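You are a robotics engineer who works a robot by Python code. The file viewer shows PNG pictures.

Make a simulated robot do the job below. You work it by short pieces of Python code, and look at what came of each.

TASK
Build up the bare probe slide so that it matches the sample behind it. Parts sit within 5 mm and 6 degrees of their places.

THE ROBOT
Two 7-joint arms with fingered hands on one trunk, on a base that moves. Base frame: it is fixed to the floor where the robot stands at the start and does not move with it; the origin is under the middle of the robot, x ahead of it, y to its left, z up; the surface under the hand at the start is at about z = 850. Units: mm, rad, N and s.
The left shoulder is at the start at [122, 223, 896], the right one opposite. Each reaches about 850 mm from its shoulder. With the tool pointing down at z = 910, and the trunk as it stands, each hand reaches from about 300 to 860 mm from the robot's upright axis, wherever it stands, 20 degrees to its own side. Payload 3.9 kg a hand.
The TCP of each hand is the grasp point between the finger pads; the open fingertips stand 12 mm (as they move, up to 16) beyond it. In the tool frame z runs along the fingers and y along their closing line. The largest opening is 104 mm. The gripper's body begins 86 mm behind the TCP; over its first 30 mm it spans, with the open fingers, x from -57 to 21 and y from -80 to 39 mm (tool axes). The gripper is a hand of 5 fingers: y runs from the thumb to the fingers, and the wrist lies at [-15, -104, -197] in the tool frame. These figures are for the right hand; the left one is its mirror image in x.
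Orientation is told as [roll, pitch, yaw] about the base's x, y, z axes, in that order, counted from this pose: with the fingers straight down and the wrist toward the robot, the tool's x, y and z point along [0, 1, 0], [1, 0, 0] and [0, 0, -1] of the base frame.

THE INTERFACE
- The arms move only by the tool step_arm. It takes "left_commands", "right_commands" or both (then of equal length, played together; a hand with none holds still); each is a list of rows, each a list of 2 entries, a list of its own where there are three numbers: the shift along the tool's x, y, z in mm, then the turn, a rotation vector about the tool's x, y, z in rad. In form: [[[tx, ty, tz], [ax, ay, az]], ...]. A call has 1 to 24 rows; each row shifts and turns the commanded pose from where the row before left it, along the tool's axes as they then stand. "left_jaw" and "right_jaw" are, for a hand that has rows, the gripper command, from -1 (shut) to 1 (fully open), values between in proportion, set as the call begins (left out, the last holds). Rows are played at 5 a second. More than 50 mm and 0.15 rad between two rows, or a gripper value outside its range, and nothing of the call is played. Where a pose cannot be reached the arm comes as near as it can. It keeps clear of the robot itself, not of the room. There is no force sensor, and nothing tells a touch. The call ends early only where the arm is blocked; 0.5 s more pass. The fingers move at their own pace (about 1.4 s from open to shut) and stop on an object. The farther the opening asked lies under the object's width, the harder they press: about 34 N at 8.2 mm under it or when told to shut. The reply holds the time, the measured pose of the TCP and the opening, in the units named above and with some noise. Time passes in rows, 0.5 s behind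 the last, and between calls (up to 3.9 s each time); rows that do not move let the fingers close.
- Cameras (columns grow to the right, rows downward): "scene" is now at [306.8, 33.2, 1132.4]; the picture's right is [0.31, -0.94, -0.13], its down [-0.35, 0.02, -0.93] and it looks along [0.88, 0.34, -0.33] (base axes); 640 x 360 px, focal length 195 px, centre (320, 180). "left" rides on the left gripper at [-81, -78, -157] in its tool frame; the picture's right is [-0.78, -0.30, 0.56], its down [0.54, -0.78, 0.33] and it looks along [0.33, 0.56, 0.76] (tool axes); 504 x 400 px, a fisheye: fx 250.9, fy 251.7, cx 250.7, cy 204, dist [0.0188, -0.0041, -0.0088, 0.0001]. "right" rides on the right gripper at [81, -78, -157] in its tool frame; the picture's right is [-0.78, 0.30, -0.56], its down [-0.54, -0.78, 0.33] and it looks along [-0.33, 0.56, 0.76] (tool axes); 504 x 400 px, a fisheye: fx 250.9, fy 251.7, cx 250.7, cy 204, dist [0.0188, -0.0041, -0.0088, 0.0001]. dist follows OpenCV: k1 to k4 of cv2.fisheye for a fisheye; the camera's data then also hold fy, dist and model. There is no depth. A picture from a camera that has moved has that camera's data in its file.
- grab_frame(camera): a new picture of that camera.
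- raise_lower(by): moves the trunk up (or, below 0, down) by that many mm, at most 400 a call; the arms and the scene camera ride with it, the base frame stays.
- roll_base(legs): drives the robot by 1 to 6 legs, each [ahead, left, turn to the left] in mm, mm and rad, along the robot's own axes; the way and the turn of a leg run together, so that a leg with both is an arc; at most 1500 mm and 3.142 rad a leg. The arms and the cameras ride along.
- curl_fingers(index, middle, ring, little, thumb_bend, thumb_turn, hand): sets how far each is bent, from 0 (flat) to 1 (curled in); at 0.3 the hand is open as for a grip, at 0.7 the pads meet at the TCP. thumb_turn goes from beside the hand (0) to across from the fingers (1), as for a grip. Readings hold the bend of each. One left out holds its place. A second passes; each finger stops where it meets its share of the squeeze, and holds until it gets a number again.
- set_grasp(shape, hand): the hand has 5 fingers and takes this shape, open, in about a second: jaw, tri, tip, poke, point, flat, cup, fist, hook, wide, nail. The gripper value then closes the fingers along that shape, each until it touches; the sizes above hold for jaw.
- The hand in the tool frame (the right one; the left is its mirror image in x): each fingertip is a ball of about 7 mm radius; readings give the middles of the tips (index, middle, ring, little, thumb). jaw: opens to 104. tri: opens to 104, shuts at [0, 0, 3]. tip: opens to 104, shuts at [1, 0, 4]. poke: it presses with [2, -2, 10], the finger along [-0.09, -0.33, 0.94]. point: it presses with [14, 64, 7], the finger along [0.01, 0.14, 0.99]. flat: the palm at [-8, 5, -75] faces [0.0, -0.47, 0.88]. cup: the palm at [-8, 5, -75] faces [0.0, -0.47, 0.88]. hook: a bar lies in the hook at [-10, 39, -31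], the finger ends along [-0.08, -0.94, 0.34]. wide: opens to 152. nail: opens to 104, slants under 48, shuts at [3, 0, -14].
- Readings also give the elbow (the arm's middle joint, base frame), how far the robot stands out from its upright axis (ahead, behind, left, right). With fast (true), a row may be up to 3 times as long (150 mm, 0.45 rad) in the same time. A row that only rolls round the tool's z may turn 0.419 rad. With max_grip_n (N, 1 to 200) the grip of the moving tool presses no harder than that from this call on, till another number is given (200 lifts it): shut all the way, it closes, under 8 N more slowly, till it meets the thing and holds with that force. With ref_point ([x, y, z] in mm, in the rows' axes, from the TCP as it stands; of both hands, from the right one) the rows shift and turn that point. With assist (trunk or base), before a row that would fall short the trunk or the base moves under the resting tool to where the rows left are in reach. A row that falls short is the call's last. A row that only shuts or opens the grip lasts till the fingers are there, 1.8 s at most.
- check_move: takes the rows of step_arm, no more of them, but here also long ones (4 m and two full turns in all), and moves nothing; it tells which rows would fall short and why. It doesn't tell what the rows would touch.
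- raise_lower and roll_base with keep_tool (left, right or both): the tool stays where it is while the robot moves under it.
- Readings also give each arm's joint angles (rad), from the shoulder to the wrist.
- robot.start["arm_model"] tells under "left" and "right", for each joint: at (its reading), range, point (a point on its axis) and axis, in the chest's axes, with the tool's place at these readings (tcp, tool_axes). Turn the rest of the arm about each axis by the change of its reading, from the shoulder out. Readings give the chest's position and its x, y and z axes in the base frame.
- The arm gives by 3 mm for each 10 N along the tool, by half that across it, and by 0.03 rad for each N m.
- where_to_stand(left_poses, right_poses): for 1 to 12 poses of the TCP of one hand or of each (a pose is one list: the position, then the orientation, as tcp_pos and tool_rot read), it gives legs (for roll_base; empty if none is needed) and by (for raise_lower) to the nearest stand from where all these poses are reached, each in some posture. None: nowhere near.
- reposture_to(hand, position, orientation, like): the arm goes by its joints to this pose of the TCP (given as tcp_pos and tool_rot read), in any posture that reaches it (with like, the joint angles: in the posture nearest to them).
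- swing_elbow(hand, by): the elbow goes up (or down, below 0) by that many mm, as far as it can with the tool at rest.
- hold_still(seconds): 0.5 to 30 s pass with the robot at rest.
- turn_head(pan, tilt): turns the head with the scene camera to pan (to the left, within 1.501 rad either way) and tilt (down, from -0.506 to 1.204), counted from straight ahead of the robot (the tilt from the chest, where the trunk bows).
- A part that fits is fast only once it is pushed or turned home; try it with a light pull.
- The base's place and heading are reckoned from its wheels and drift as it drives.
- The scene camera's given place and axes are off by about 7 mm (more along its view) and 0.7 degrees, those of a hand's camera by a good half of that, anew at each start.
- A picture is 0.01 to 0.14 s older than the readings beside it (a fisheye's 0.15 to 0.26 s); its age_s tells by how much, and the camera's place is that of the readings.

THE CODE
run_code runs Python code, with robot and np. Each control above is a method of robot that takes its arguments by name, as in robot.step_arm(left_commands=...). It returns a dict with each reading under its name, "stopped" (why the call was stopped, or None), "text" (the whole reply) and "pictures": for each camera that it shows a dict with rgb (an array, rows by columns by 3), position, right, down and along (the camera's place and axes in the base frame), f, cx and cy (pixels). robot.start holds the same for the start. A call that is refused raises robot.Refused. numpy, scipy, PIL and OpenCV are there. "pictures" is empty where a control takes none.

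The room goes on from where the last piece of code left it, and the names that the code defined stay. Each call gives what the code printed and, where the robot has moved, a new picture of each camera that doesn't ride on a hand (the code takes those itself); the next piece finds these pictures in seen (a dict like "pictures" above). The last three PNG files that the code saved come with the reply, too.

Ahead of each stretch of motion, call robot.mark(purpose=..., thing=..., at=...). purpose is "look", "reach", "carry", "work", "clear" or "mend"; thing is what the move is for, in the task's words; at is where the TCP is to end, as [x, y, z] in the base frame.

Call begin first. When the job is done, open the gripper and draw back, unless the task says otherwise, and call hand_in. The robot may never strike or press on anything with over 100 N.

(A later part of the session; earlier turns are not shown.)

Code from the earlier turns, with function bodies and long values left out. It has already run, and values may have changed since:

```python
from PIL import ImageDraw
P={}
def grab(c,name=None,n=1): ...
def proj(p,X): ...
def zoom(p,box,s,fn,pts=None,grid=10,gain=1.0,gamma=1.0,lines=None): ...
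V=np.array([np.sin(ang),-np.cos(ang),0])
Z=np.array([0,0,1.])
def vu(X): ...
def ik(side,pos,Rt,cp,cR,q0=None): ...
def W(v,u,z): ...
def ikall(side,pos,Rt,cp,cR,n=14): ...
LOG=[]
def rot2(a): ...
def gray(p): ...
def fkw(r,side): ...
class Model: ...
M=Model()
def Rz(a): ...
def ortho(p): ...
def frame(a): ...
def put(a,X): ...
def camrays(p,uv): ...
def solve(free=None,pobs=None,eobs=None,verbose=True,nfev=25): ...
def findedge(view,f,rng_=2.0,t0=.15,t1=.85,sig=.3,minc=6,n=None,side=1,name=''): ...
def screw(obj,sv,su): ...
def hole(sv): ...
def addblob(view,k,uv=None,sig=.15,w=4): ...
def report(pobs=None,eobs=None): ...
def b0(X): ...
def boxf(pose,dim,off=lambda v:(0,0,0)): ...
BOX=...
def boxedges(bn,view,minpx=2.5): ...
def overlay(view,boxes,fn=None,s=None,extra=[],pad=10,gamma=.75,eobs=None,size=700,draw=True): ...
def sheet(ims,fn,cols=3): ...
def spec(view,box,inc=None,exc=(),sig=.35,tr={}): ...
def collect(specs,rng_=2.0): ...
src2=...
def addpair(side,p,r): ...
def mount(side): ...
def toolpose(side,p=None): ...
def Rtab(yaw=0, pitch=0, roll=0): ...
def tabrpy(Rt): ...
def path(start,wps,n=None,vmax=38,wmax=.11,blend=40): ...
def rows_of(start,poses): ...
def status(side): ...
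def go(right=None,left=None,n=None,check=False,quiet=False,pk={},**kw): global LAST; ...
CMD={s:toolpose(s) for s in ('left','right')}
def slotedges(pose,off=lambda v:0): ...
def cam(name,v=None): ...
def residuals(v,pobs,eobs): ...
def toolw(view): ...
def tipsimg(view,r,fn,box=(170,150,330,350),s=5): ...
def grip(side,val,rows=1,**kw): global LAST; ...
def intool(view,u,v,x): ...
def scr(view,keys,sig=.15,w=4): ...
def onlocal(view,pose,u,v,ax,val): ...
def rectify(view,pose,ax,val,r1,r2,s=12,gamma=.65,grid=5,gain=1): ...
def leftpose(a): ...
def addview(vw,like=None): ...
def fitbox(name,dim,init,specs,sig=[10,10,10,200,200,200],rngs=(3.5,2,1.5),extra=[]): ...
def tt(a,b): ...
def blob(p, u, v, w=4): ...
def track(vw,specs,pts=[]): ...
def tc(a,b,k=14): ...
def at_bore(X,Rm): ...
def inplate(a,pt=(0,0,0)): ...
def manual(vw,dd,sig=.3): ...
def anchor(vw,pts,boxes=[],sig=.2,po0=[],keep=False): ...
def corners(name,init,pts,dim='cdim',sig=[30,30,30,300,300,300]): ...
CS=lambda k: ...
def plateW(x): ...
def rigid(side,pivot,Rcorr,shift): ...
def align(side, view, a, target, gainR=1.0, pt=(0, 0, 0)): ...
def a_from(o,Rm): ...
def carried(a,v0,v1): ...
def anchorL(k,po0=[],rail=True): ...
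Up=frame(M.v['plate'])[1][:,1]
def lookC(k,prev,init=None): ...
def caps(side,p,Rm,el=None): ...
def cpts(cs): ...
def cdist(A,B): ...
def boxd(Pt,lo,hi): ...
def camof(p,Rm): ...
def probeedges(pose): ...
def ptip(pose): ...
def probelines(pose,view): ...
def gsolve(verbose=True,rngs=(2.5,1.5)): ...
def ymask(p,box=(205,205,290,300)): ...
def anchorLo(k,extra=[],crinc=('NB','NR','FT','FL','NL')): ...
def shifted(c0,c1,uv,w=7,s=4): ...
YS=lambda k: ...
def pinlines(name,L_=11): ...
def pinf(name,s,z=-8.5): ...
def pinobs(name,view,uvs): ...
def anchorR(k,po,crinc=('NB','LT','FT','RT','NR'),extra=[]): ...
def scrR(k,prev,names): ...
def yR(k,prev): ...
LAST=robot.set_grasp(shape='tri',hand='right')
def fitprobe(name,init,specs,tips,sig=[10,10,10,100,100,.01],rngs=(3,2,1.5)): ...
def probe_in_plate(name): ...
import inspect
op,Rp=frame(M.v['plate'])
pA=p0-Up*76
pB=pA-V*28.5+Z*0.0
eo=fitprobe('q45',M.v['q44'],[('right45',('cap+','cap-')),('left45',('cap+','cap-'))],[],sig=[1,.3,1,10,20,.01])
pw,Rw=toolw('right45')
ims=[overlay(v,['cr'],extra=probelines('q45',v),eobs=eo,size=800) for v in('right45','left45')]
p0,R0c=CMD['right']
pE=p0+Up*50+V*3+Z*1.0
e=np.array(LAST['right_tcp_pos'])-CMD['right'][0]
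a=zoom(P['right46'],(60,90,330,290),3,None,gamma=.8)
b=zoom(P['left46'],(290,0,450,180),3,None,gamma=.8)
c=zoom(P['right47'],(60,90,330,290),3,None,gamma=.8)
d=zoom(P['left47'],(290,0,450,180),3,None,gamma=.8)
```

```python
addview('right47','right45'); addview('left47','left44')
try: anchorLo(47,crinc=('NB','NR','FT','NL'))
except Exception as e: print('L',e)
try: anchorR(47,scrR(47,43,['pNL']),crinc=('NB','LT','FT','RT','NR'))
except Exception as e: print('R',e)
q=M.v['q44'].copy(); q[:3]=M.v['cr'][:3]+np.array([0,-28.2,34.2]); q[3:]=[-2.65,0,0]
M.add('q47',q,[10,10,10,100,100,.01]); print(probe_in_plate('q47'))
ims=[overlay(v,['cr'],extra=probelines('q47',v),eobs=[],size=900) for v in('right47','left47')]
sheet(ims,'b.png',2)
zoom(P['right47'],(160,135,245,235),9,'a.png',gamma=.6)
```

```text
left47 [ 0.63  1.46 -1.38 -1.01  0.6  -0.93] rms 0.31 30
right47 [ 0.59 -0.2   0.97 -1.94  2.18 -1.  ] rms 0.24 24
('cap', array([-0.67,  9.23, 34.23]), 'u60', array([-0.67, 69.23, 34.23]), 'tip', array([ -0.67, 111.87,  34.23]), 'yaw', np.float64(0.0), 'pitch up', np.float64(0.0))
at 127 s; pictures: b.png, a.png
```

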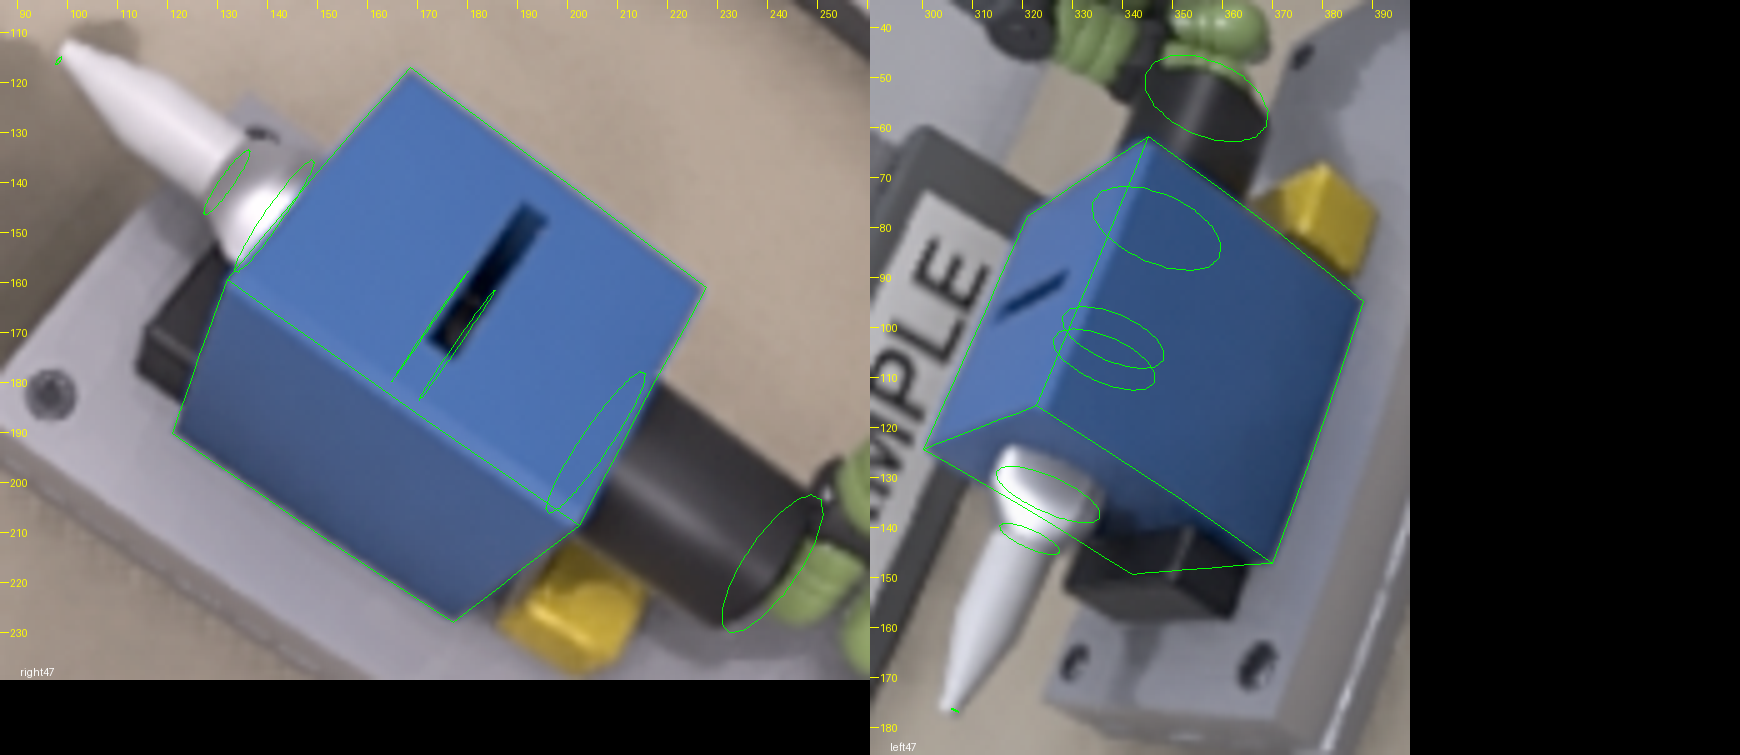

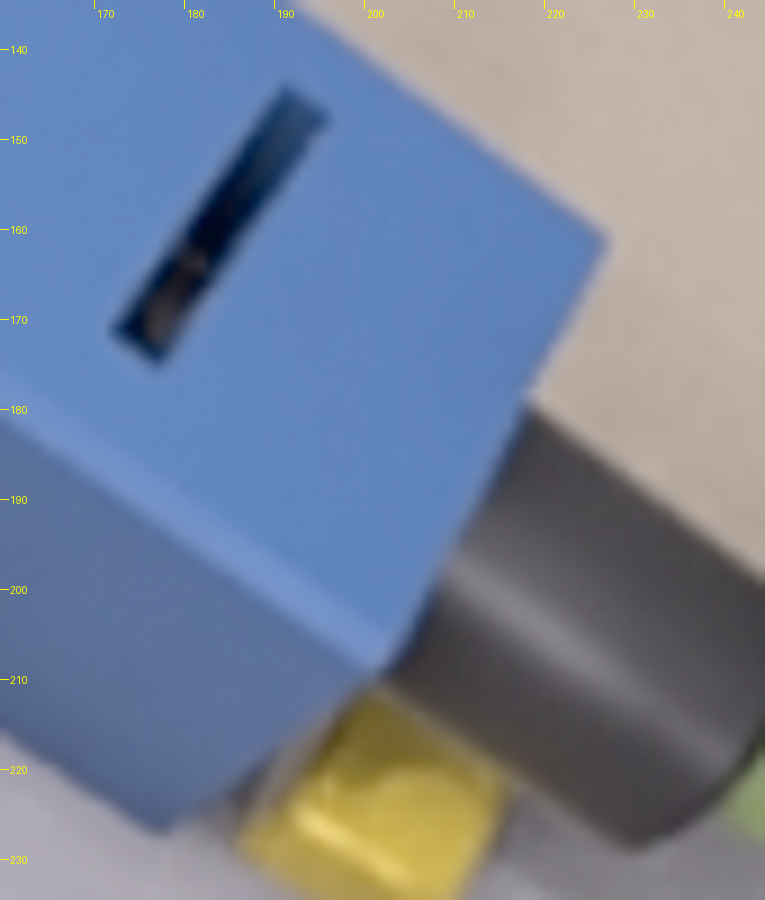

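```python
print([k for k in P.keys()])
print(BOX.keys())
res=[]
for k in P:
    if 'n_'+k not in M.v: continue
    try:
        c=cam(k); X=frame(M.v['red'])[0]; uv=proj(c,X[None])[0]; H,Wd=c['rgb'].shape[:2]
        d=np.linalg.norm(X-c['position'])
        if 10<uv[0]<Wd-10 and 10<uv[1]<H-10:
            a=c['rgb'][int(uv[1])-14:int(uv[1])+10,int(uv[0])-14:int(uv[0])+14].astype(int)
            nred=((a[...,0]>1.7*a[...,1])&(a[...,0]>70)).sum()
            res.append((k,round(d),uv.round(),nred))
    except Exception as e: pass
for r in res: print(r)
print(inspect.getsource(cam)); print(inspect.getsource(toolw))
```

```text
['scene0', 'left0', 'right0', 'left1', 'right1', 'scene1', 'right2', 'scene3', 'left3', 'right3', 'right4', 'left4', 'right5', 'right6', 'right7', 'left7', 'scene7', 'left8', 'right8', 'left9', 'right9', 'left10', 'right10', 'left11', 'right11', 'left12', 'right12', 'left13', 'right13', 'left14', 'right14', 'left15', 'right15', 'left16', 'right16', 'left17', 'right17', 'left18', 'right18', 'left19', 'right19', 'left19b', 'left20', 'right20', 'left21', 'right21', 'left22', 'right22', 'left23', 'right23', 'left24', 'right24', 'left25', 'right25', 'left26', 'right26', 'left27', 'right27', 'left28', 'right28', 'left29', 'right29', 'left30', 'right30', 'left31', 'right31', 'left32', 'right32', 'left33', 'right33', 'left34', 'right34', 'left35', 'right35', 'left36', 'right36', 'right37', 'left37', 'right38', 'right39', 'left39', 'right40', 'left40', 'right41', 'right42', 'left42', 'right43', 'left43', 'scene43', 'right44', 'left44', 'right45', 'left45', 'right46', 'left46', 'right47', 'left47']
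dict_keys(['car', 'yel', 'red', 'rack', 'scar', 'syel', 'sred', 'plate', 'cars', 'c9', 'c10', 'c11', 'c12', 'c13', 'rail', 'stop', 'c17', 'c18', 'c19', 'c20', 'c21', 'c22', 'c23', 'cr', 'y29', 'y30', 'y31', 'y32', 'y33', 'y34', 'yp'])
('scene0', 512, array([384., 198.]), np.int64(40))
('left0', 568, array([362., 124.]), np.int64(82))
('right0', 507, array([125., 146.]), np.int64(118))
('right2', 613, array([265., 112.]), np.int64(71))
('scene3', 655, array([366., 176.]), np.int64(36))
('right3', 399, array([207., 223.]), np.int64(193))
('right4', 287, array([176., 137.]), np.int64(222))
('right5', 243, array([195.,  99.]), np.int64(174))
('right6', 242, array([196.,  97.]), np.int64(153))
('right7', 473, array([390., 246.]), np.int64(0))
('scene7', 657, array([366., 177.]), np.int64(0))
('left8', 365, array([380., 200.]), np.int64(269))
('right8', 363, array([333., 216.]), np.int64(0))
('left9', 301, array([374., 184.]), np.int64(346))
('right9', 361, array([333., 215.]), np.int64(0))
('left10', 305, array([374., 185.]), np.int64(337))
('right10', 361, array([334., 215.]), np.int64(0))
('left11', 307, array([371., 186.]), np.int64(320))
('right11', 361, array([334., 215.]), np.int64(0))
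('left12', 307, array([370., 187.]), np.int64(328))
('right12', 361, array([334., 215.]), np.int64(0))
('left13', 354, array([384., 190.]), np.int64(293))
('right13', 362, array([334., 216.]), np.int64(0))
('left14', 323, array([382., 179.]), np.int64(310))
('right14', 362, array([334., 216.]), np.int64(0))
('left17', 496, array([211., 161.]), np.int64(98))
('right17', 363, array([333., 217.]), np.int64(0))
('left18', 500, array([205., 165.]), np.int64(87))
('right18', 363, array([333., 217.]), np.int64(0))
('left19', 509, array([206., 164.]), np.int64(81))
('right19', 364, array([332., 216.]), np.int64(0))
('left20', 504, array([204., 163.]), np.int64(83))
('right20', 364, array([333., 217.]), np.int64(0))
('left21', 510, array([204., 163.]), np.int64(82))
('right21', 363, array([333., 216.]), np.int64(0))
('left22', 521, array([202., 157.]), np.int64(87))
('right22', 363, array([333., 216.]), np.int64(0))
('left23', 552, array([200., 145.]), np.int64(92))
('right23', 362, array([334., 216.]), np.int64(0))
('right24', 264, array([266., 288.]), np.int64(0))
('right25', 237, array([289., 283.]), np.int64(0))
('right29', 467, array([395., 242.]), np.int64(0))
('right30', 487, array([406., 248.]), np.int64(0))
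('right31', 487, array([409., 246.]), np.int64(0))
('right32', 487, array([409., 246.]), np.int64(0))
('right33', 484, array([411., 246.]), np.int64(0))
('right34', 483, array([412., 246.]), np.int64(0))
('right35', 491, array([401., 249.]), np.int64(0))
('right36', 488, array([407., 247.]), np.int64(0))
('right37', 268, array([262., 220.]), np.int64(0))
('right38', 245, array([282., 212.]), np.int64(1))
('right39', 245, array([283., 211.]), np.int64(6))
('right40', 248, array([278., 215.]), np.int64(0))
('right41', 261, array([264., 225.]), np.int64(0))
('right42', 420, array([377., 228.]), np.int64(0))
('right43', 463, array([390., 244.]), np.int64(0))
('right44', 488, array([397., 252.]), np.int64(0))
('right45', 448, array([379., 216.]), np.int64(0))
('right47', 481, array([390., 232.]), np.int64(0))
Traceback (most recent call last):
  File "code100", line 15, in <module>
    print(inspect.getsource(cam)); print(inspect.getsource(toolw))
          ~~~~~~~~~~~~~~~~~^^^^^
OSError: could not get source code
at 127 s; pictures: none, as the robot has not moved
```

```python
def around(k,X,r=40,s=6,lines=None,gamma=.7):
    c=cam(k); uv=proj(c,np.array(X)[None])[0].astype(int); H,Wd=c['rgb'].shape[:2]
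    x0=int(np.clip(uv[0]-r,0,Wd-2*r)); y0=int(np.clip(uv[1]-r,0,H-2*r))
    im=zoom(c,(x0,y0,x0+2*r,y0+2*r),s,None,gamma=gamma,lines=lines); ImageDraw.Draw(im).text((20,im.size[1]-14),k,fill=(255,255,255)); return im
Xr=frame(M.v['red'])[0]
ks=['right0','right3','right4','right5','left8','left9','left14','left17']
sheet([around(k,Xr,r=36,s=6) for k in ks],'a.png',4)
sheet([around(k,Xr,r=36,s=6,lines=[f(M.v)[:2] for b in ('red','rack') for f,_ in boxedges(b,k,0).values()]) for k in ks],'b.png',4)
print(M.v['kdim'])
```

```text
[ 48.   120.11  33.  ]
at 127 s; pictures: a.png, b.png
```

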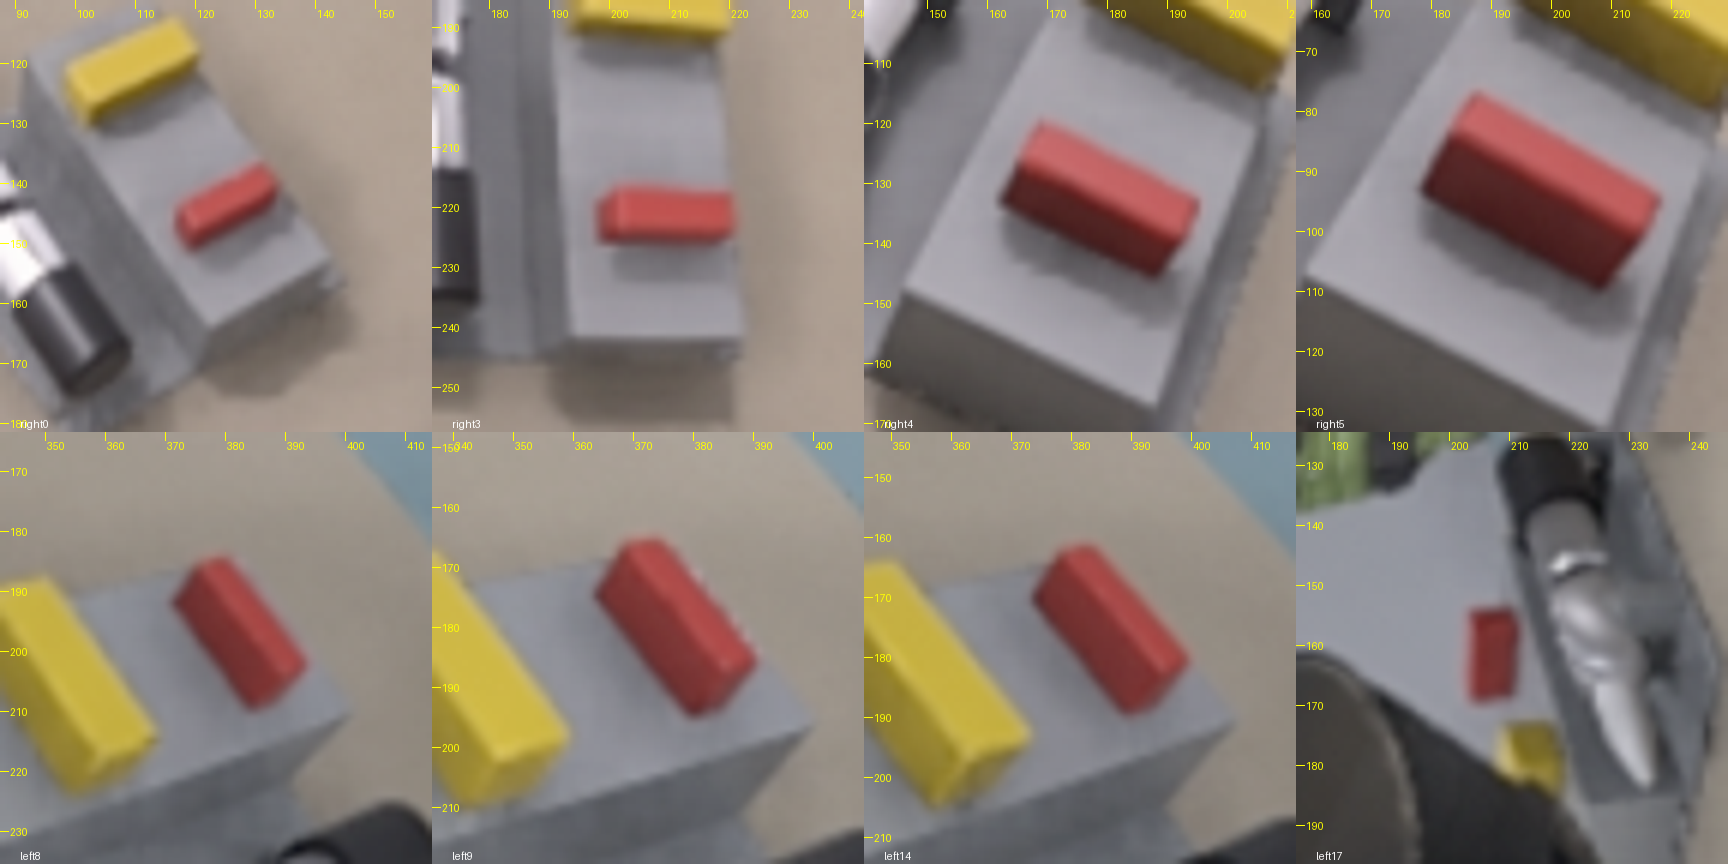

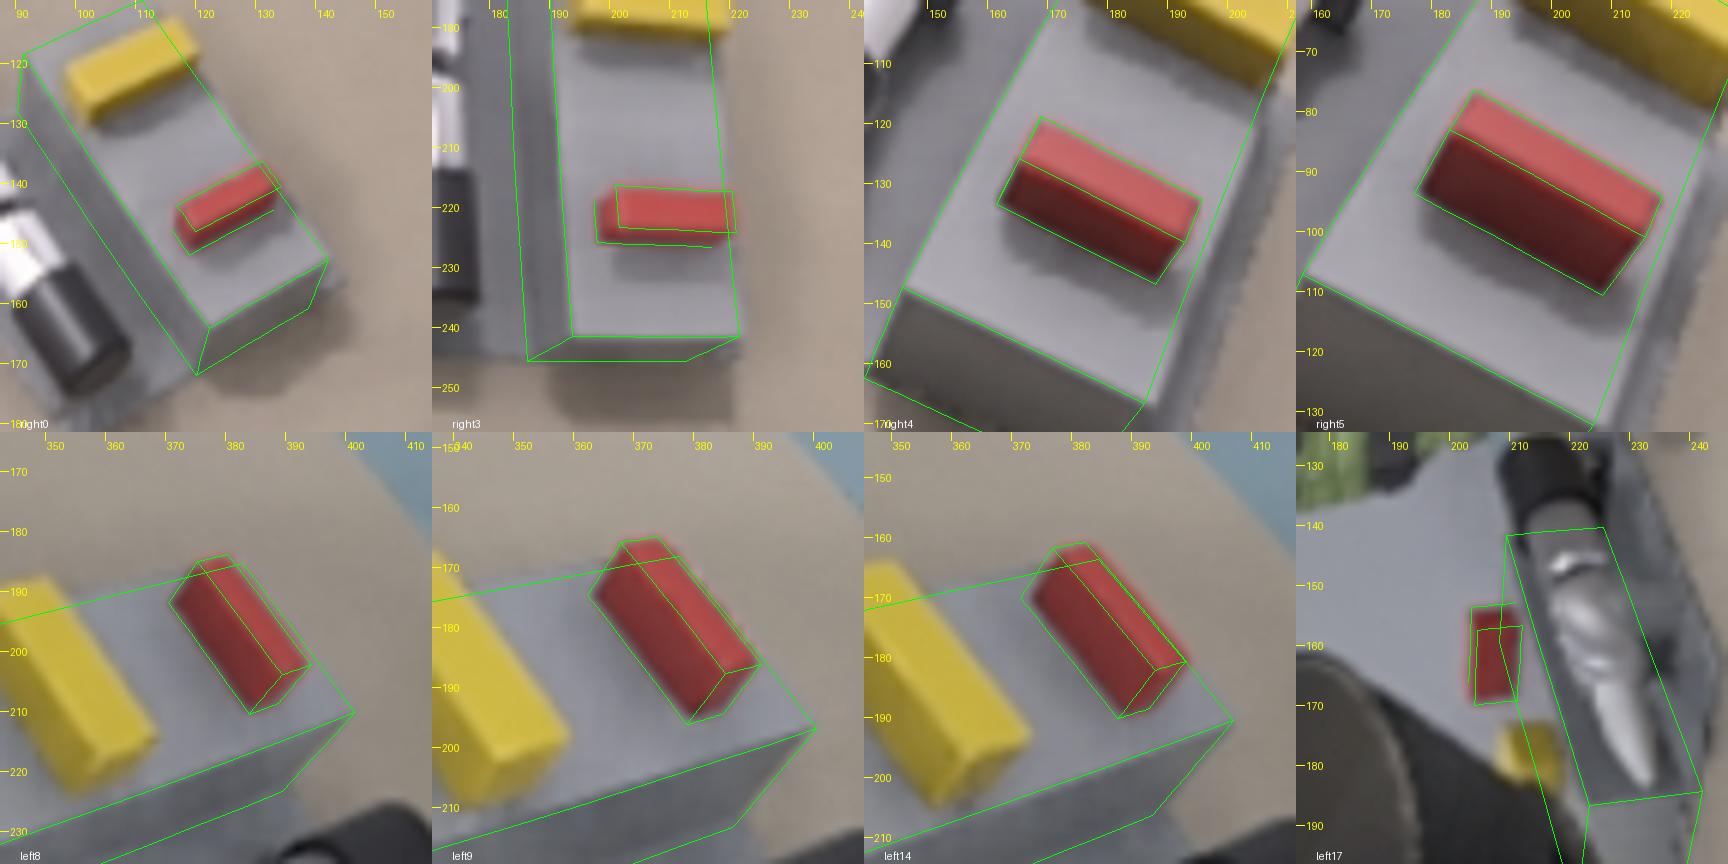

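```python
import re
print(LAST['text'][:1800])
for i,t in enumerate(LOG[-32:]):
    m=re.search(r'right_fingertips[^\n]*',t); m2=re.search(r'right_(opening|width|gripper)[^\n]*',t); m3=re.search(r'right_tcp_pos[^\n]*',t)
    print(i,m.group(0)[:130] if m else None,m2.group(0)[:40] if m2 else None,m3.group(0)[:60] if m3 else None)
```

```text
t: 127.3
left_tcp_pos: [773.7, 555.9, 959.2]
left_tool_rot: [0.458, -0.454, -1.037]
left_width: 77.8
left_shape: tip
left_bend: [0.39, 0.93, 0.95, 0.96, 0.4, 0.99]
left_fingertips: [[-0.3, 46.3, 4.8], [9.5, -3.5, -47.6], [25.0, -6.5, -55.8], [35.8, -7.8, -62.6], [0.1, -46.9, 3.6]]
left_joint angles: [2.005, 1.641, -2.119, 2.325, 0.63, -0.398, 0.424]
left_elbow: [431.4, 900.2, 1117.2]
right_tcp_pos: [684.0, 348.9, 936.3]
right_tool_rot: [-0.01, -0.006, -0.356]
right_width: 39.7
right_shape: tri
right_bend: [0.54, 0.55, 0.95, 0.96, 0.54, 1.0]
right_fingertips: [[9.1, 26.1, 4.0], [-8.6, 26.9, 3.3], [-25.3, -7.6, -55.1], [-36.2, -9.7, -61.5], [-0.1, -27.4, 3.2]]
right_joint angles: [1.703, 0.056, -1.611, 1.873, 1.005, -1.744, 1.885]
right_elbow: [559.5, 71.3, 1147.7]
right joints allow a turn about the tool's z of: [1.571, -4.363]
trunk travel left (down, up): [-248.0, 143.0]
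robot x, y, heading: [263.7, 370.8, -0.246]
stands out: [491.0, 394.0, 622.0, 283.0]
chest position: [258.5, 376.6, 1132.9]
chest axes: [[0.9667, -0.2448, -0.0751], [0.2453, 0.9694, -0.0018], [0.0733, -0.0167, 0.9972]]
head pan, tilt: [-0.098, 0.698]
0 right_fingertips: [[8.6, 45.3, 3.8], [-8.8, 45.3, 3.6], [-24.6, -6.7, -55.4], [-36.2, -8.0, -62.2], [-0.4, -46.4, 2.9]] right_width: 78.3 right_tcp_pos: [605.2, 135.5, 954.7]
1 right_fingertips: [[8.6, 45.3, 3.8], [-8.8, 45.3, 3.6], [-24.6, -6.7, -55.4], [-36.2, -8.0, -62.2], [-0.4, -46.4, 2.9]] right_width: 78.3 right_tcp_pos: [605.4, 135.8, 954.7]
2 right_fingertips: [[8.6, 45.3, 3.8], [-8.8, 45.3, 3.6], [-24.6, -6.7, -55.4], [-36.2, -8.0, -62.2], [-0.4, -46.4, 2.9]] right_width: 78.3 right_tcp_pos: [605.1, 136.4, 955.0]
3 right_fingertips: [[8.6, 45.3, 3.8], [-8.8, 45.3, 3.6], [-24.6, -6.7, -55.4], [-36.2, -8.0, -62.2], [-0.4, -46.4, 2.9]] right_width: 78.3 right_tcp_pos: [604.1, 137.5, 955.4]
4 right_fingertips: [[-0.5, 38.1, 3.8], [-9.1, -4.8, -46.2], [-24.6, -6.7, -55.4], [-36.2, -8.0, -62.2], [-0.2, -38.6, 2.8]] right_width: 61.4 right_tcp_pos: [779.8, 79.9, 963.3]
5 right_fingertips: [[-0.5, 38.1, 3.8], [-9.1, -4.8, -46.2], [-24.6, -6.7, -55.4], [-36.2, -8.0, -62.2], [-0.2, -38.6, 2.8]] right_width: 61.4 right_tcp_pos: [778.0, 81.2, 926.1]
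6 right_fingertips: [[-0.5, 38.1, 3.8], [-9.1, -4.8, -46.2], [-24.6, -6.7, -55.4], [-36.2, -8.0, -62.2], [-0.2, -38.6, 2.8]] right_width: 61.4 right_tcp_pos: [780.2, 80.9, 922.2]
7 right_fingertips: [[0.0, 27.9, 3.9], [-8.8, -4.0, -49.6], [-24.7, -6.9, -58.1], [-36.9, -7.9, -63.5], [-0.1, -26.9, 2.0]] right_width: 42.7 right_tcp_pos: [780.6, 80.6, 922.4]
8 right_fingertips: [[1.2, 26.0, 3.3], [-8.9, -1.7, -56.2], [-25.0, -4.9, -64.3], [-37.3, -6.0, -69.1], [0.1, -26.1, 2.9]] right_width: 38.0 right_tcp_pos: [779.2, 81.4, 929.7]
9 right_fingertips: [[1.5, 26.6, 4.0], [-8.5, -2.2, -58.4], [-25.4, -5.2, -64.6], [-36.5, -5.5, -70.7], [0.1, -26.1, 2.9]] right_width: 36.6 right_tcp_pos: [778.7, 81.0, 955.2]
10 right_fingertips: [[0.6, 26.8, 3.9], [-9.2, -2.4, -59.0], [-25.4, -5.2, -64.6], [-36.5, -5.5, -70.7], [1.4, -26.2, 2.6]] right_width: 36.6 right_tcp_pos: [709.6, 343.3, 928.7]
11 right_fingertips: [[0.6, 26.8, 3.9], [-9.2, -2.4, -59.0], [-25.4, -5.2, -64.6], [-36.5, -5.5, -70.7], [1.4, -26.2, 2.6]] right_width: 36.6 right_tcp_pos: [720.1, 370.7, 921.3]
12 right_fingertips: [[0.6, 26.8, 3.9], [-9.2, -2.4, -59.0], [-25.4, -5.2, -64.6], [-36.5, -5.5, -70.7], [1.4, -26.2, 2.6]] right_width: 36.5 right_tcp_pos: [719.3, 372.6, 916.3]
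13 right_fingertips: [[0.0, 25.8, 2.9], [-9.2, -2.4, -59.0], [-25.4, -5.2, -64.6], [-36.5, -5.5, -70.7], [1.4, -26.2, 2.6]] right_width: 37.2 right_tcp_pos: [719.9, 369.7, 919.2]
14 right_fingertips: [[0.0, 25.8, 2.9], [-9.2, -2.4, -59.0], [-25.4, -5.2, -64.6], [-36.5, -5.5, -70.7], [1.4, -26.2, 2.6]] right_width: 37.4 right_tcp_pos: [720.5, 371.3, 912.6]
15 right_fingertips: [[0.0, 25.8, 2.9], [-9.2, -2.4, -59.0], [-25.4, -5.2, -64.6], [-36.5, -5.5, -70.7], [1.4, -26.2, 2.6]] right_width: 37.5 right_tcp_pos: [720.6, 370.5, 911.6]
16 right_fingertips: [[0.5, 36.4, 3.2], [-9.7, -4.5, -53.0], [-24.5, -4.7, -62.0], [-37.0, -6.4, -68.6], [-0.2, -39.2, 3.7]] right_width: 59.3 right_tcp_pos: [718.4, 370.4, 912.0]
17 right_fingertips: [[0.5, 36.4, 3.2], [-9.1, -4.0, -47.9], [-24.9, -6.9, -55.1], [-36.5, -8.0, -62.1], [-0.5, -37.2, 2.6]] right_width: 57.1 right_tcp_pos: [719.8, 369.8, 935.7]
18 right_fingertips: [[0.6, 13.2, 4.1], [-8.5, -4.1, -46.6], [-24.5, -7.3, -55.1], [-36.5, -8.0, -62.1], [0.1, -13.1, 2.7]] right_width: 12.2 right_tcp_pos: [717.3, 340.4, 965.5]
19 right_fingertips: [[7.8, 23.7, 4.3], [-9.3, 23.8, 3.7], [-24.5, -7.3, -55.1], [-35.7, -8.3, -60.4], [0.2, -23.5, 2.5]] right_width: 35.3 right_tcp_pos: [702.9, 74.1, 939.1]
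20 right_fingertips: [[7.8, 23.7, 4.3], [-9.3, 23.8, 3.4], [-24.5, -7.3, -55.1], [-35.7, -8.3, -60.4], [0.2, -23.5, 2.5]] right_width: 35.4 right_tcp_pos: [713.0, 74.1, 907.5]
21 right_fingertips: [[8.9, 14.4, 3.6], [-8.9, 15.1, 4.3], [-25.5, -7.1, -55.2], [-35.6, -7.8, -62.9], [0.3, -15.8, 2.8]] right_width: 17.5 right_tcp_pos: [713.0, 73.8, 906.8]
22 right_fingertips: [[8.0, 13.8, 3.8], [-8.9, 13.6, 2.9], [-24.8, -5.8, -65.3], [-37.2, -6.2, -70.5], [0.0, -15.8, 2.6]] right_width: 15.4 right_tcp_pos: [713.5, 72.5, 914.1]
23 right_fingertips: [[8.0, 13.8, 3.8], [-8.9, 13.6, 2.9], [-24.1, -5.0, -64.7], [-35.8, -4.8, -70.4], [0.0, -15.8, 2.6]] right_width: 15.4 right_tcp_pos: [710.5, 74.3, 935.5]
24 right_fingertips: [[8.0, 13.8, 3.8], [-9.1, 14.4, 3.9], [-25.3, -4.2, -66.4], [-35.8, -4.8, -70.4], [0.0, -15.8, 2.6]] right_width: 15.3 right_tcp_pos: [686.9, 282.4, 936.9]
25 right_fingertips: [[8.0, 13.8, 3.8], [-9.1, 14.4, 3.9], [-25.3, -4.2, -66.4], [-35.8, -4.8, -70.4], [0.0, -15.8, 2.6]] right_width: 15.3 right_tcp_pos: [706.3, 334.9, 935.9]
26 right_fingertips: [[8.0, 13.8, 3.8], [-8.3, 14.3, 3.4], [-25.3, -4.2, -66.4], [-35.8, -4.8, -70.4], [0.0, -15.8, 2.6]] right_width: 15.3 right_tcp_pos: [713.0, 354.3, 935.5]
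27 right_fingertips: [[8.0, 13.8, 3.8], [-8.3, 14.3, 3.4], [-25.3, -4.2, -66.4], [-35.8, -4.8, -70.4], [0.0, -15.8, 2.6]] right_width: 15.3 right_tcp_pos: [718.3, 366.4, 934.5]
28 right_fingertips: [[9.1, 26.1, 4.0], [-8.6, 26.9, 3.3], [-24.9, -7.1, -56.6], [-37.1, -7.3, -63.2], [-0.1, -27.4, 3.2]] right_width: 39.9 right_tcp_pos: [717.9, 366.4, 934.9]
29 right_fingertips: [[9.1, 26.1, 4.0], [-8.6, 26.9, 3.3], [-25.3, -7.6, -55.1], [-36.2, -9.7, -61.5], [-0.1, -27.4, 3.2]] right_width: 40.2 right_tcp_pos: [662.3, 304.7, 934.9]
30 right_fingertips: [[9.1, 26.1, 4.0], [-8.6, 26.9, 3.3], [-25.3, -7.6, -55.1], [-36.2, -9.7, -61.5], [-0.1, -27.4, 3.2]] right_width: 40.3 right_tcp_pos: [675.4, 330.0, 936.9]
31 right_fingertips: [[9.1, 26.1, 4.0], [-8.6, 26.9, 3.3], [-25.3, -7.6, -55.1], [-36.2, -9.7, -61.5], [-0.1, -27.4, 3.2]] right_width: 39.7 right_tcp_pos: [684.0, 348.9, 936.3]
at 127 s; pictures: none, as the robot has not moved
```

```python
p0,R0c=CMD['right']
Rk=Rtab(-0.3,0,0)
pH=W(698.4,296.0,949)
robot.mark(purpose='reach',thing='red key',at=[float(x) for x in W(698.4,296.0,922)])
path=[(p0-Up*16+Z*4,R0c),(W(545,515,972),R0c),(W(685,315,972),Rk),(pH,Rk)]
go(right=path,check=True)
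go(right=path,right_jaw=0.6,pk=dict(blend=25))
LAST=robot.set_grasp(shape='tip',hand='right'); LOG.append(LAST['text']); status('right'); print(LAST['right_fingertips'])
grab('right','right48',4); grab('left','left48',4); grab('scene','scene48',4)
addview('right48'); addview('left48','left47')
a=zoom(P['right48'],(100,100,400,340),3,None,gamma=.8,lines=[f(M.v)[:2] for b in ('red','rack') for f,_ in boxedges(b,'right48',0).values()]); b=zoom(P['left48'],(290,0,450,190),4,None,gamma=.8)
sheet([a,b],'a.png',2)
```

```text
Traceback (most recent call last):
  File "code103", line 6, in <module>
    go(right=path,check=True)
    ~~^^^^^^^^^^^^^^^^^^^^^^^
TypeError: 'list' object is not callable
at 127 s; pictures: none, as the robot has not moved
```

```python
import dis,gc
route=path
print([o for o in gc.get_objects() if inspect.isfunction(o) and o.__name__=='path' and o.__globals__ is globals()])
dis.dis(go)
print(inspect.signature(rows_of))
import linecache
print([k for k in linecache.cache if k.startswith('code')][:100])
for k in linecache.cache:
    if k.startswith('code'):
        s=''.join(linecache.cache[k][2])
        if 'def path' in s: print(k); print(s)
```

```text
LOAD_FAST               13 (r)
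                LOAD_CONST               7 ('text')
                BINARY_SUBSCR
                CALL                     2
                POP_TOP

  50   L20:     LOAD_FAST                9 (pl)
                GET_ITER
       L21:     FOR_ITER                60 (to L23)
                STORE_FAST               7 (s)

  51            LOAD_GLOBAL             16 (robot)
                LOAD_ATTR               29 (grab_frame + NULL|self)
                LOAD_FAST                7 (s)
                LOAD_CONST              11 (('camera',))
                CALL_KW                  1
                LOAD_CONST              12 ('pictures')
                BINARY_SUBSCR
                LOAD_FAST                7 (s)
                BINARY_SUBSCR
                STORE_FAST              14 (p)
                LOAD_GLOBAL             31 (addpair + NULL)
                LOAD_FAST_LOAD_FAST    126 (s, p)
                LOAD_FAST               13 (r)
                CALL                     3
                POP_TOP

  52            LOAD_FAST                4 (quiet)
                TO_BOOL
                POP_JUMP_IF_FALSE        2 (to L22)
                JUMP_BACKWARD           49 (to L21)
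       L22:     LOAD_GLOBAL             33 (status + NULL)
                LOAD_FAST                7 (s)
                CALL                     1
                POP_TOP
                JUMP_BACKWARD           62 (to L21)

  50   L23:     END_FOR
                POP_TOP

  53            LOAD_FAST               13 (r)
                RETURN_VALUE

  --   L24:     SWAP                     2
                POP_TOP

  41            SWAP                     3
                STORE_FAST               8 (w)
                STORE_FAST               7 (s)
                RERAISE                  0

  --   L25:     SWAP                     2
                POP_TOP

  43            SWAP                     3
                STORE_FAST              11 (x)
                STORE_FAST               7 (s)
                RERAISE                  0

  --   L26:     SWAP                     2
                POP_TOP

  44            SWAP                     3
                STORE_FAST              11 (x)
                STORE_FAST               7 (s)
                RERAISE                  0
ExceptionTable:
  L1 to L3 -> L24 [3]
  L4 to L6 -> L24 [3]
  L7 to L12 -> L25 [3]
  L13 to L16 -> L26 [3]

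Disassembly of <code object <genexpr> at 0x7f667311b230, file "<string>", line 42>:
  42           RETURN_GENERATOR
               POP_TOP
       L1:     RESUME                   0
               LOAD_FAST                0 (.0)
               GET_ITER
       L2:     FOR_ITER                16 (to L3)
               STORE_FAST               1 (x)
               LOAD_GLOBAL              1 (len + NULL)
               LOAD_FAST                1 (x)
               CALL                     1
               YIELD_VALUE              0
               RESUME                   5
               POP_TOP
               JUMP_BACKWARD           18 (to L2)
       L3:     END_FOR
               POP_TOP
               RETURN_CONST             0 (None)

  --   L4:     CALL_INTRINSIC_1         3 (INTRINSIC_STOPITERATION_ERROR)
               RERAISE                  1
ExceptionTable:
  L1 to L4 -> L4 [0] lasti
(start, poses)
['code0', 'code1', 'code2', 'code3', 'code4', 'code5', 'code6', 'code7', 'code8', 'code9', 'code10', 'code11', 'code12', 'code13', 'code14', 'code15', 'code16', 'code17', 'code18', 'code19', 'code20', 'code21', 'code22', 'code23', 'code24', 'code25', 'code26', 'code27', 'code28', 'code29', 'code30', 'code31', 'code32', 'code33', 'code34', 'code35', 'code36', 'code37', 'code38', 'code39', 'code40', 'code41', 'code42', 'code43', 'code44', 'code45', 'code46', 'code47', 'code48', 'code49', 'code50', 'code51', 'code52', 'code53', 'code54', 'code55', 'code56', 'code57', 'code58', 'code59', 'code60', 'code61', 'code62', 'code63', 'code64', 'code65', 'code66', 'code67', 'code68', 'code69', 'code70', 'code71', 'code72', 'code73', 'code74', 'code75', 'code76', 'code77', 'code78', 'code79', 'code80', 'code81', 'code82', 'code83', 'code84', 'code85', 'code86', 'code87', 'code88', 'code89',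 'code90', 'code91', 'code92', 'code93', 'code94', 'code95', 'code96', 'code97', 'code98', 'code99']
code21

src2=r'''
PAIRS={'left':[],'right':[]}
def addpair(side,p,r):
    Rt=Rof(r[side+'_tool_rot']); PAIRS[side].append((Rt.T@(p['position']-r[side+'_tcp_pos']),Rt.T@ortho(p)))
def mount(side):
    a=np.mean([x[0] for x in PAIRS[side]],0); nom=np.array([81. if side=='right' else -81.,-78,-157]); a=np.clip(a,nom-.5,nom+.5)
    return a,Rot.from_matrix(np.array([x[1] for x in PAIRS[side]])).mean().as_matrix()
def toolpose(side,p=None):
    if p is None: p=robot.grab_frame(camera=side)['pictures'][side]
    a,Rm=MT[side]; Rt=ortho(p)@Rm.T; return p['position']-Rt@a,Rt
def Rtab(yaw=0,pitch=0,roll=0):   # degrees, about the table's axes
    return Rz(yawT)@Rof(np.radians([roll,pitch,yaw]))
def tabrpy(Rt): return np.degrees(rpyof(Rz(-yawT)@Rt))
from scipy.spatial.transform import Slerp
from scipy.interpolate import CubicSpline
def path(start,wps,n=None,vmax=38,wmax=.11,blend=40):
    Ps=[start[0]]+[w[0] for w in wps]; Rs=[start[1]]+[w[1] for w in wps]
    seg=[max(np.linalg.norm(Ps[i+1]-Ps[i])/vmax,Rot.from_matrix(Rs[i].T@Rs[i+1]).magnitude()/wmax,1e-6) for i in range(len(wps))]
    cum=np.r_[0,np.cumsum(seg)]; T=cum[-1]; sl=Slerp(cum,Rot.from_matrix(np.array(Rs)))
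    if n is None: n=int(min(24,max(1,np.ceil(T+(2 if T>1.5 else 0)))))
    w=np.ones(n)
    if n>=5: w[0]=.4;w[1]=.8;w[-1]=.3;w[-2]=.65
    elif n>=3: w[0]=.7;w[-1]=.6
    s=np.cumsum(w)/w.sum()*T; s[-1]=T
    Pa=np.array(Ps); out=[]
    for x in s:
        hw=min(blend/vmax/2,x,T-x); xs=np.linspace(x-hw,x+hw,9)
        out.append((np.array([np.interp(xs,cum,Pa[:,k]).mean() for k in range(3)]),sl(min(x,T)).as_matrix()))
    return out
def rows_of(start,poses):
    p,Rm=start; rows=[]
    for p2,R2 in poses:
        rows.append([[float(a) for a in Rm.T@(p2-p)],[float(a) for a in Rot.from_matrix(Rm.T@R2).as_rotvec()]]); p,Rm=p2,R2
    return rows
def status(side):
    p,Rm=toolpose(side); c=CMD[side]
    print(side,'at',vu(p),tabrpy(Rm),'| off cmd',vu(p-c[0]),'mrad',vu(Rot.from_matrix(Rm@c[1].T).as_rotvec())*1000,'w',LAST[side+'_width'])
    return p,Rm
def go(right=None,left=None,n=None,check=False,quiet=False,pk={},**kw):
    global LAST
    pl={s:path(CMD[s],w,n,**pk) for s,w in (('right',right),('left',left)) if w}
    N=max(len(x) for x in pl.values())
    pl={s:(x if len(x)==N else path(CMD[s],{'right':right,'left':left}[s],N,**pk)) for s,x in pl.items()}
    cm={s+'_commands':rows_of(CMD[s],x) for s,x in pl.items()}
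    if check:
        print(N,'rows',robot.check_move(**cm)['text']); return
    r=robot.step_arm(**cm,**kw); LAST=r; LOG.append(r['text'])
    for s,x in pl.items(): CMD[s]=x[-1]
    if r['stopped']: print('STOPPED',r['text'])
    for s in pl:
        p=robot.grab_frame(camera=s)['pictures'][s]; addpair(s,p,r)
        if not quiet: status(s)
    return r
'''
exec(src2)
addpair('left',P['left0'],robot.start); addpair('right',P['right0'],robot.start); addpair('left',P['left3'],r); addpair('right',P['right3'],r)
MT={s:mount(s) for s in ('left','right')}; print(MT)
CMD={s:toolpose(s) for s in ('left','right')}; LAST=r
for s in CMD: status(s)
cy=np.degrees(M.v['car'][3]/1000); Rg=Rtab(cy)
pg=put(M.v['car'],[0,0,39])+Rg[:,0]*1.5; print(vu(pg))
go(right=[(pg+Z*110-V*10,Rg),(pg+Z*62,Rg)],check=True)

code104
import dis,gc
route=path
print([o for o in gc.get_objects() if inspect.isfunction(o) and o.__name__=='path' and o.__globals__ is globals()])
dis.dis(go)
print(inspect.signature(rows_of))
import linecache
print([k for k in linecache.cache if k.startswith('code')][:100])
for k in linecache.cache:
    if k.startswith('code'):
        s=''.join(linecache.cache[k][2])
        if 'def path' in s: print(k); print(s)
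at 127 s; pictures: none, as the robot has not moved
```

```python
s_=src2[src2.index('def path('):src2.index('def rows_of')]; exec(s_)
robot.mark(purpose='reach',thing='red key',at=[float(x) for x in W(698.4,296.0,922)])
go(right=route,check=True,pk=dict(blend=25))
pp=path(CMD['right'],route,blend=25); print(np.array([vu(p) for p,_ in pp]).round(0))
```

```text
12 rows every row is in reach
right fingertips at the last pose, as now bent (base frame): [[786.0, 23.0, 945.0], [780.0, 7.0, 945.0], [742.0, 4.0, 1004.0], [736.0, -5.0, 1011.0], [732.0, 35.0, 946.0]]
[[514. 560. 940.]
 [526. 540. 953.]
 [544. 516. 970.]
 [564. 488. 972.]
 [584. 459. 972.]
 [604. 430. 972.]
 [624. 402. 972.]
 [644. 373. 972.]
 [665. 344. 972.]
 [684. 316. 970.]
 [694. 302. 956.]
 [698. 296. 949.]]
at 127 s; pictures: scene
```

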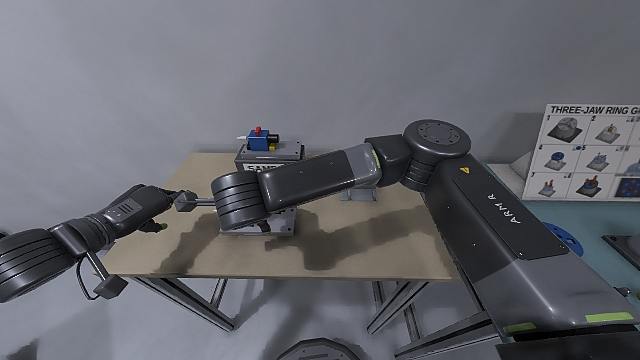

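```python
go(right=route,pk=dict(blend=25))
LAST=robot.set_grasp(shape='tip',hand='right'); LOG.append(LAST['text']); status('right'); print(LAST['right_fingertips'])
grab('right','right48',4); grab('left','left48',4); grab('scene','scene48',4)
addview('right48'); addview('left48','left47')
a=zoom(P['right48'],(100,100,400,340),3,None,gamma=.8,lines=[f(M.v)[:2] for b in ('red','rack') for f,_ in boxedges(b,'right48',0).values()]); b=zoom(P['left48'],(290,0,450,190),4,None,gamma=.8)
sheet([a,b],'a.png',2)
```

```text
right at [698.9  295.22 950.39] [-0.03  0.34 -0.07] | off cmd [ 0.5  -0.78  1.39] mrad [-0.59  5.95  4.08] w 40.1
right at [698.92 295.33 950.48] [-0.05  0.3  -0.09] | off cmd [ 0.52 -0.67  1.48] mrad [-0.91  5.18  3.67] w 96.2
[[0.5, 56.1, 3.2], [-8.6, -3.6, -45.0], [-25.3, -7.6, -55.1], [-36.2, -9.7, -61.5], [0.0, -59.3, 1.2]]
at 138 s; pictures: scene, a.png
```

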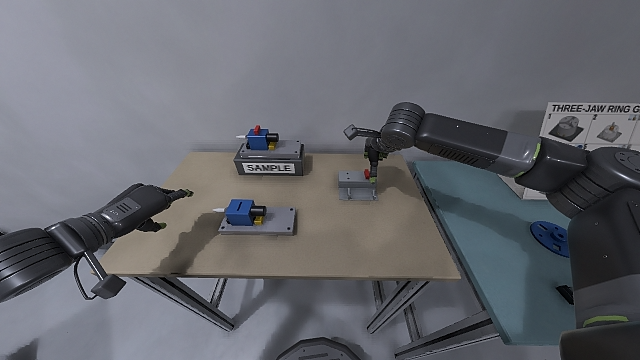

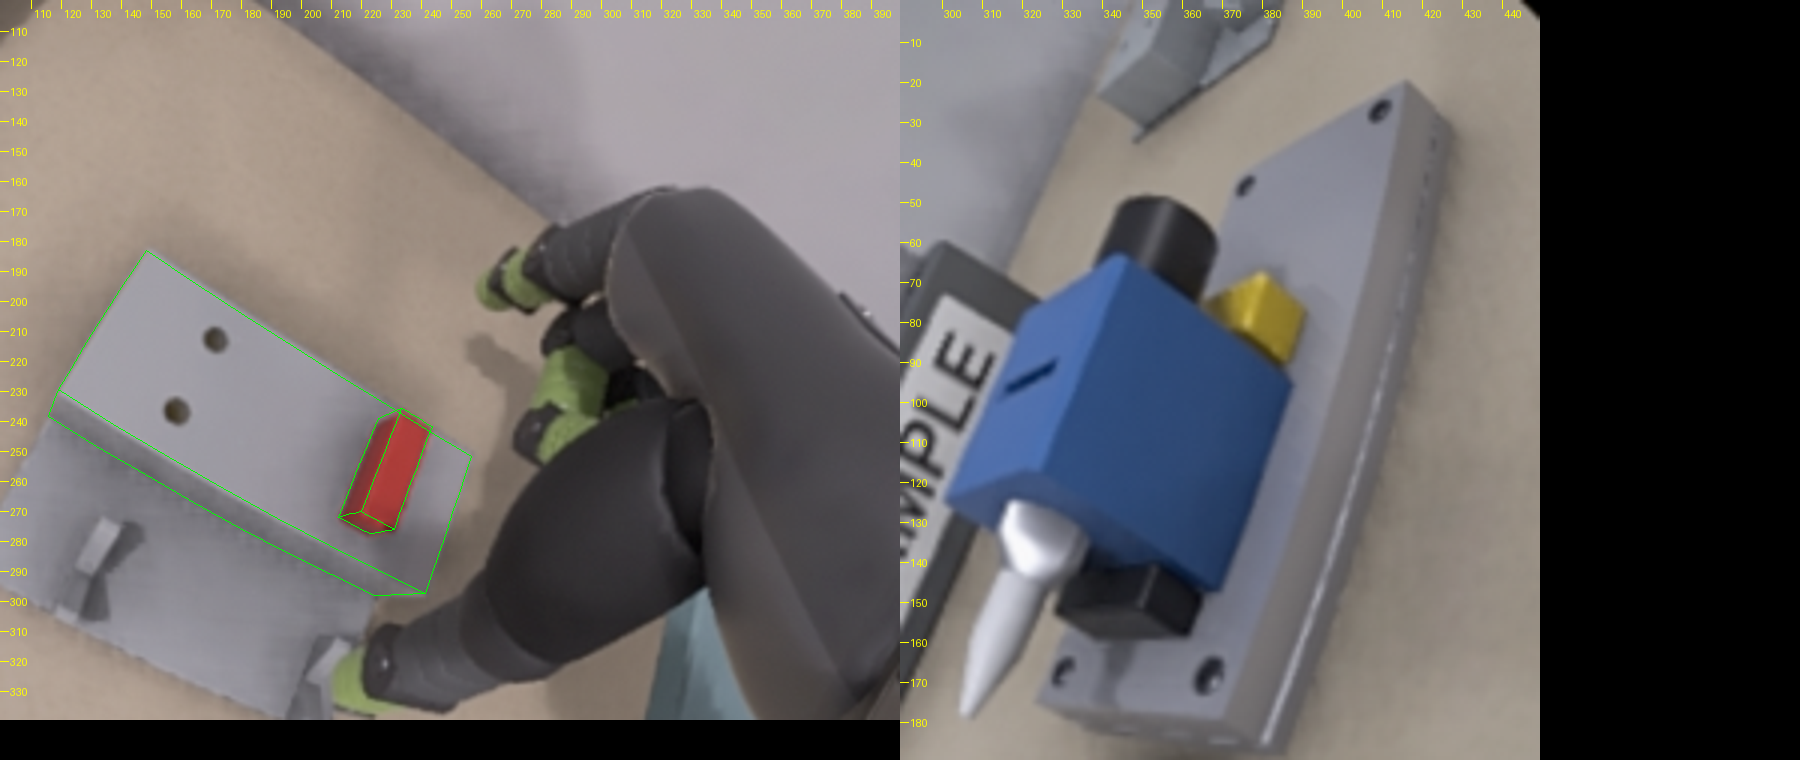

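```python
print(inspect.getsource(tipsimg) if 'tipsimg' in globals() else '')
ims=[]
for k,rk in (('left31','right31'),('left32','right32'),('left34','right34'),('left44','right44')):
    pw,Rw=toolw(rk)
    tp=np.array([1.4,-26.2,2.6]) if k!='left44' else np.array([0,-15.8,2.6])
    X=pw+Rw@tp
    L=[(pw+Rw@(tp+[0,a,0]),pw+Rw@(tp+[0,a,14])) for a in (0,)]+[(pw+Rw@(tp+[0,-10,b]),pw+Rw@(tp+[0,10,b])) for b in (0,10)]
    ims.append(around(k,X,r=25,s=9,lines=L))
for rk in ('right31','right32','right34','right44'):
    pw,Rw=toolw(rk)
    tp=np.array([1.4,-26.2,2.6]) if rk!='right44' else np.array([0,-15.8,2.6])
    X=pw+Rw@tp
    L=[(pw+Rw@(tp+[0,a,0]),pw+Rw@(tp+[0,a,14])) for a in (0,)]+[(pw+Rw@(tp+[0,-10,b]),pw+Rw@(tp+[0,10,b])) for b in (0,10)]
    ims.append(around(rk,X,r=25,s=9,lines=L))
sheet(ims,'a.png',4)
```

```text
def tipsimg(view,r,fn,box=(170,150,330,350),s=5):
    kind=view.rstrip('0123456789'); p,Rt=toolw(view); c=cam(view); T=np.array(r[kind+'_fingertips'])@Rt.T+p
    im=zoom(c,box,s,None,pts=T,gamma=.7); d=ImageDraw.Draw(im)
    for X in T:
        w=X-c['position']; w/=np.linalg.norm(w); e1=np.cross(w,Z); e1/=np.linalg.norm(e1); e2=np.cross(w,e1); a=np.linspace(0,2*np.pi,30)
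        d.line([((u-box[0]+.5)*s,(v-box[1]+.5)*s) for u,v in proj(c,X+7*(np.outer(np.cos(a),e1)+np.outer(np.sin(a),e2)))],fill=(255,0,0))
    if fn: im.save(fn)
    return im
at 138 s; pictures: a.png
```

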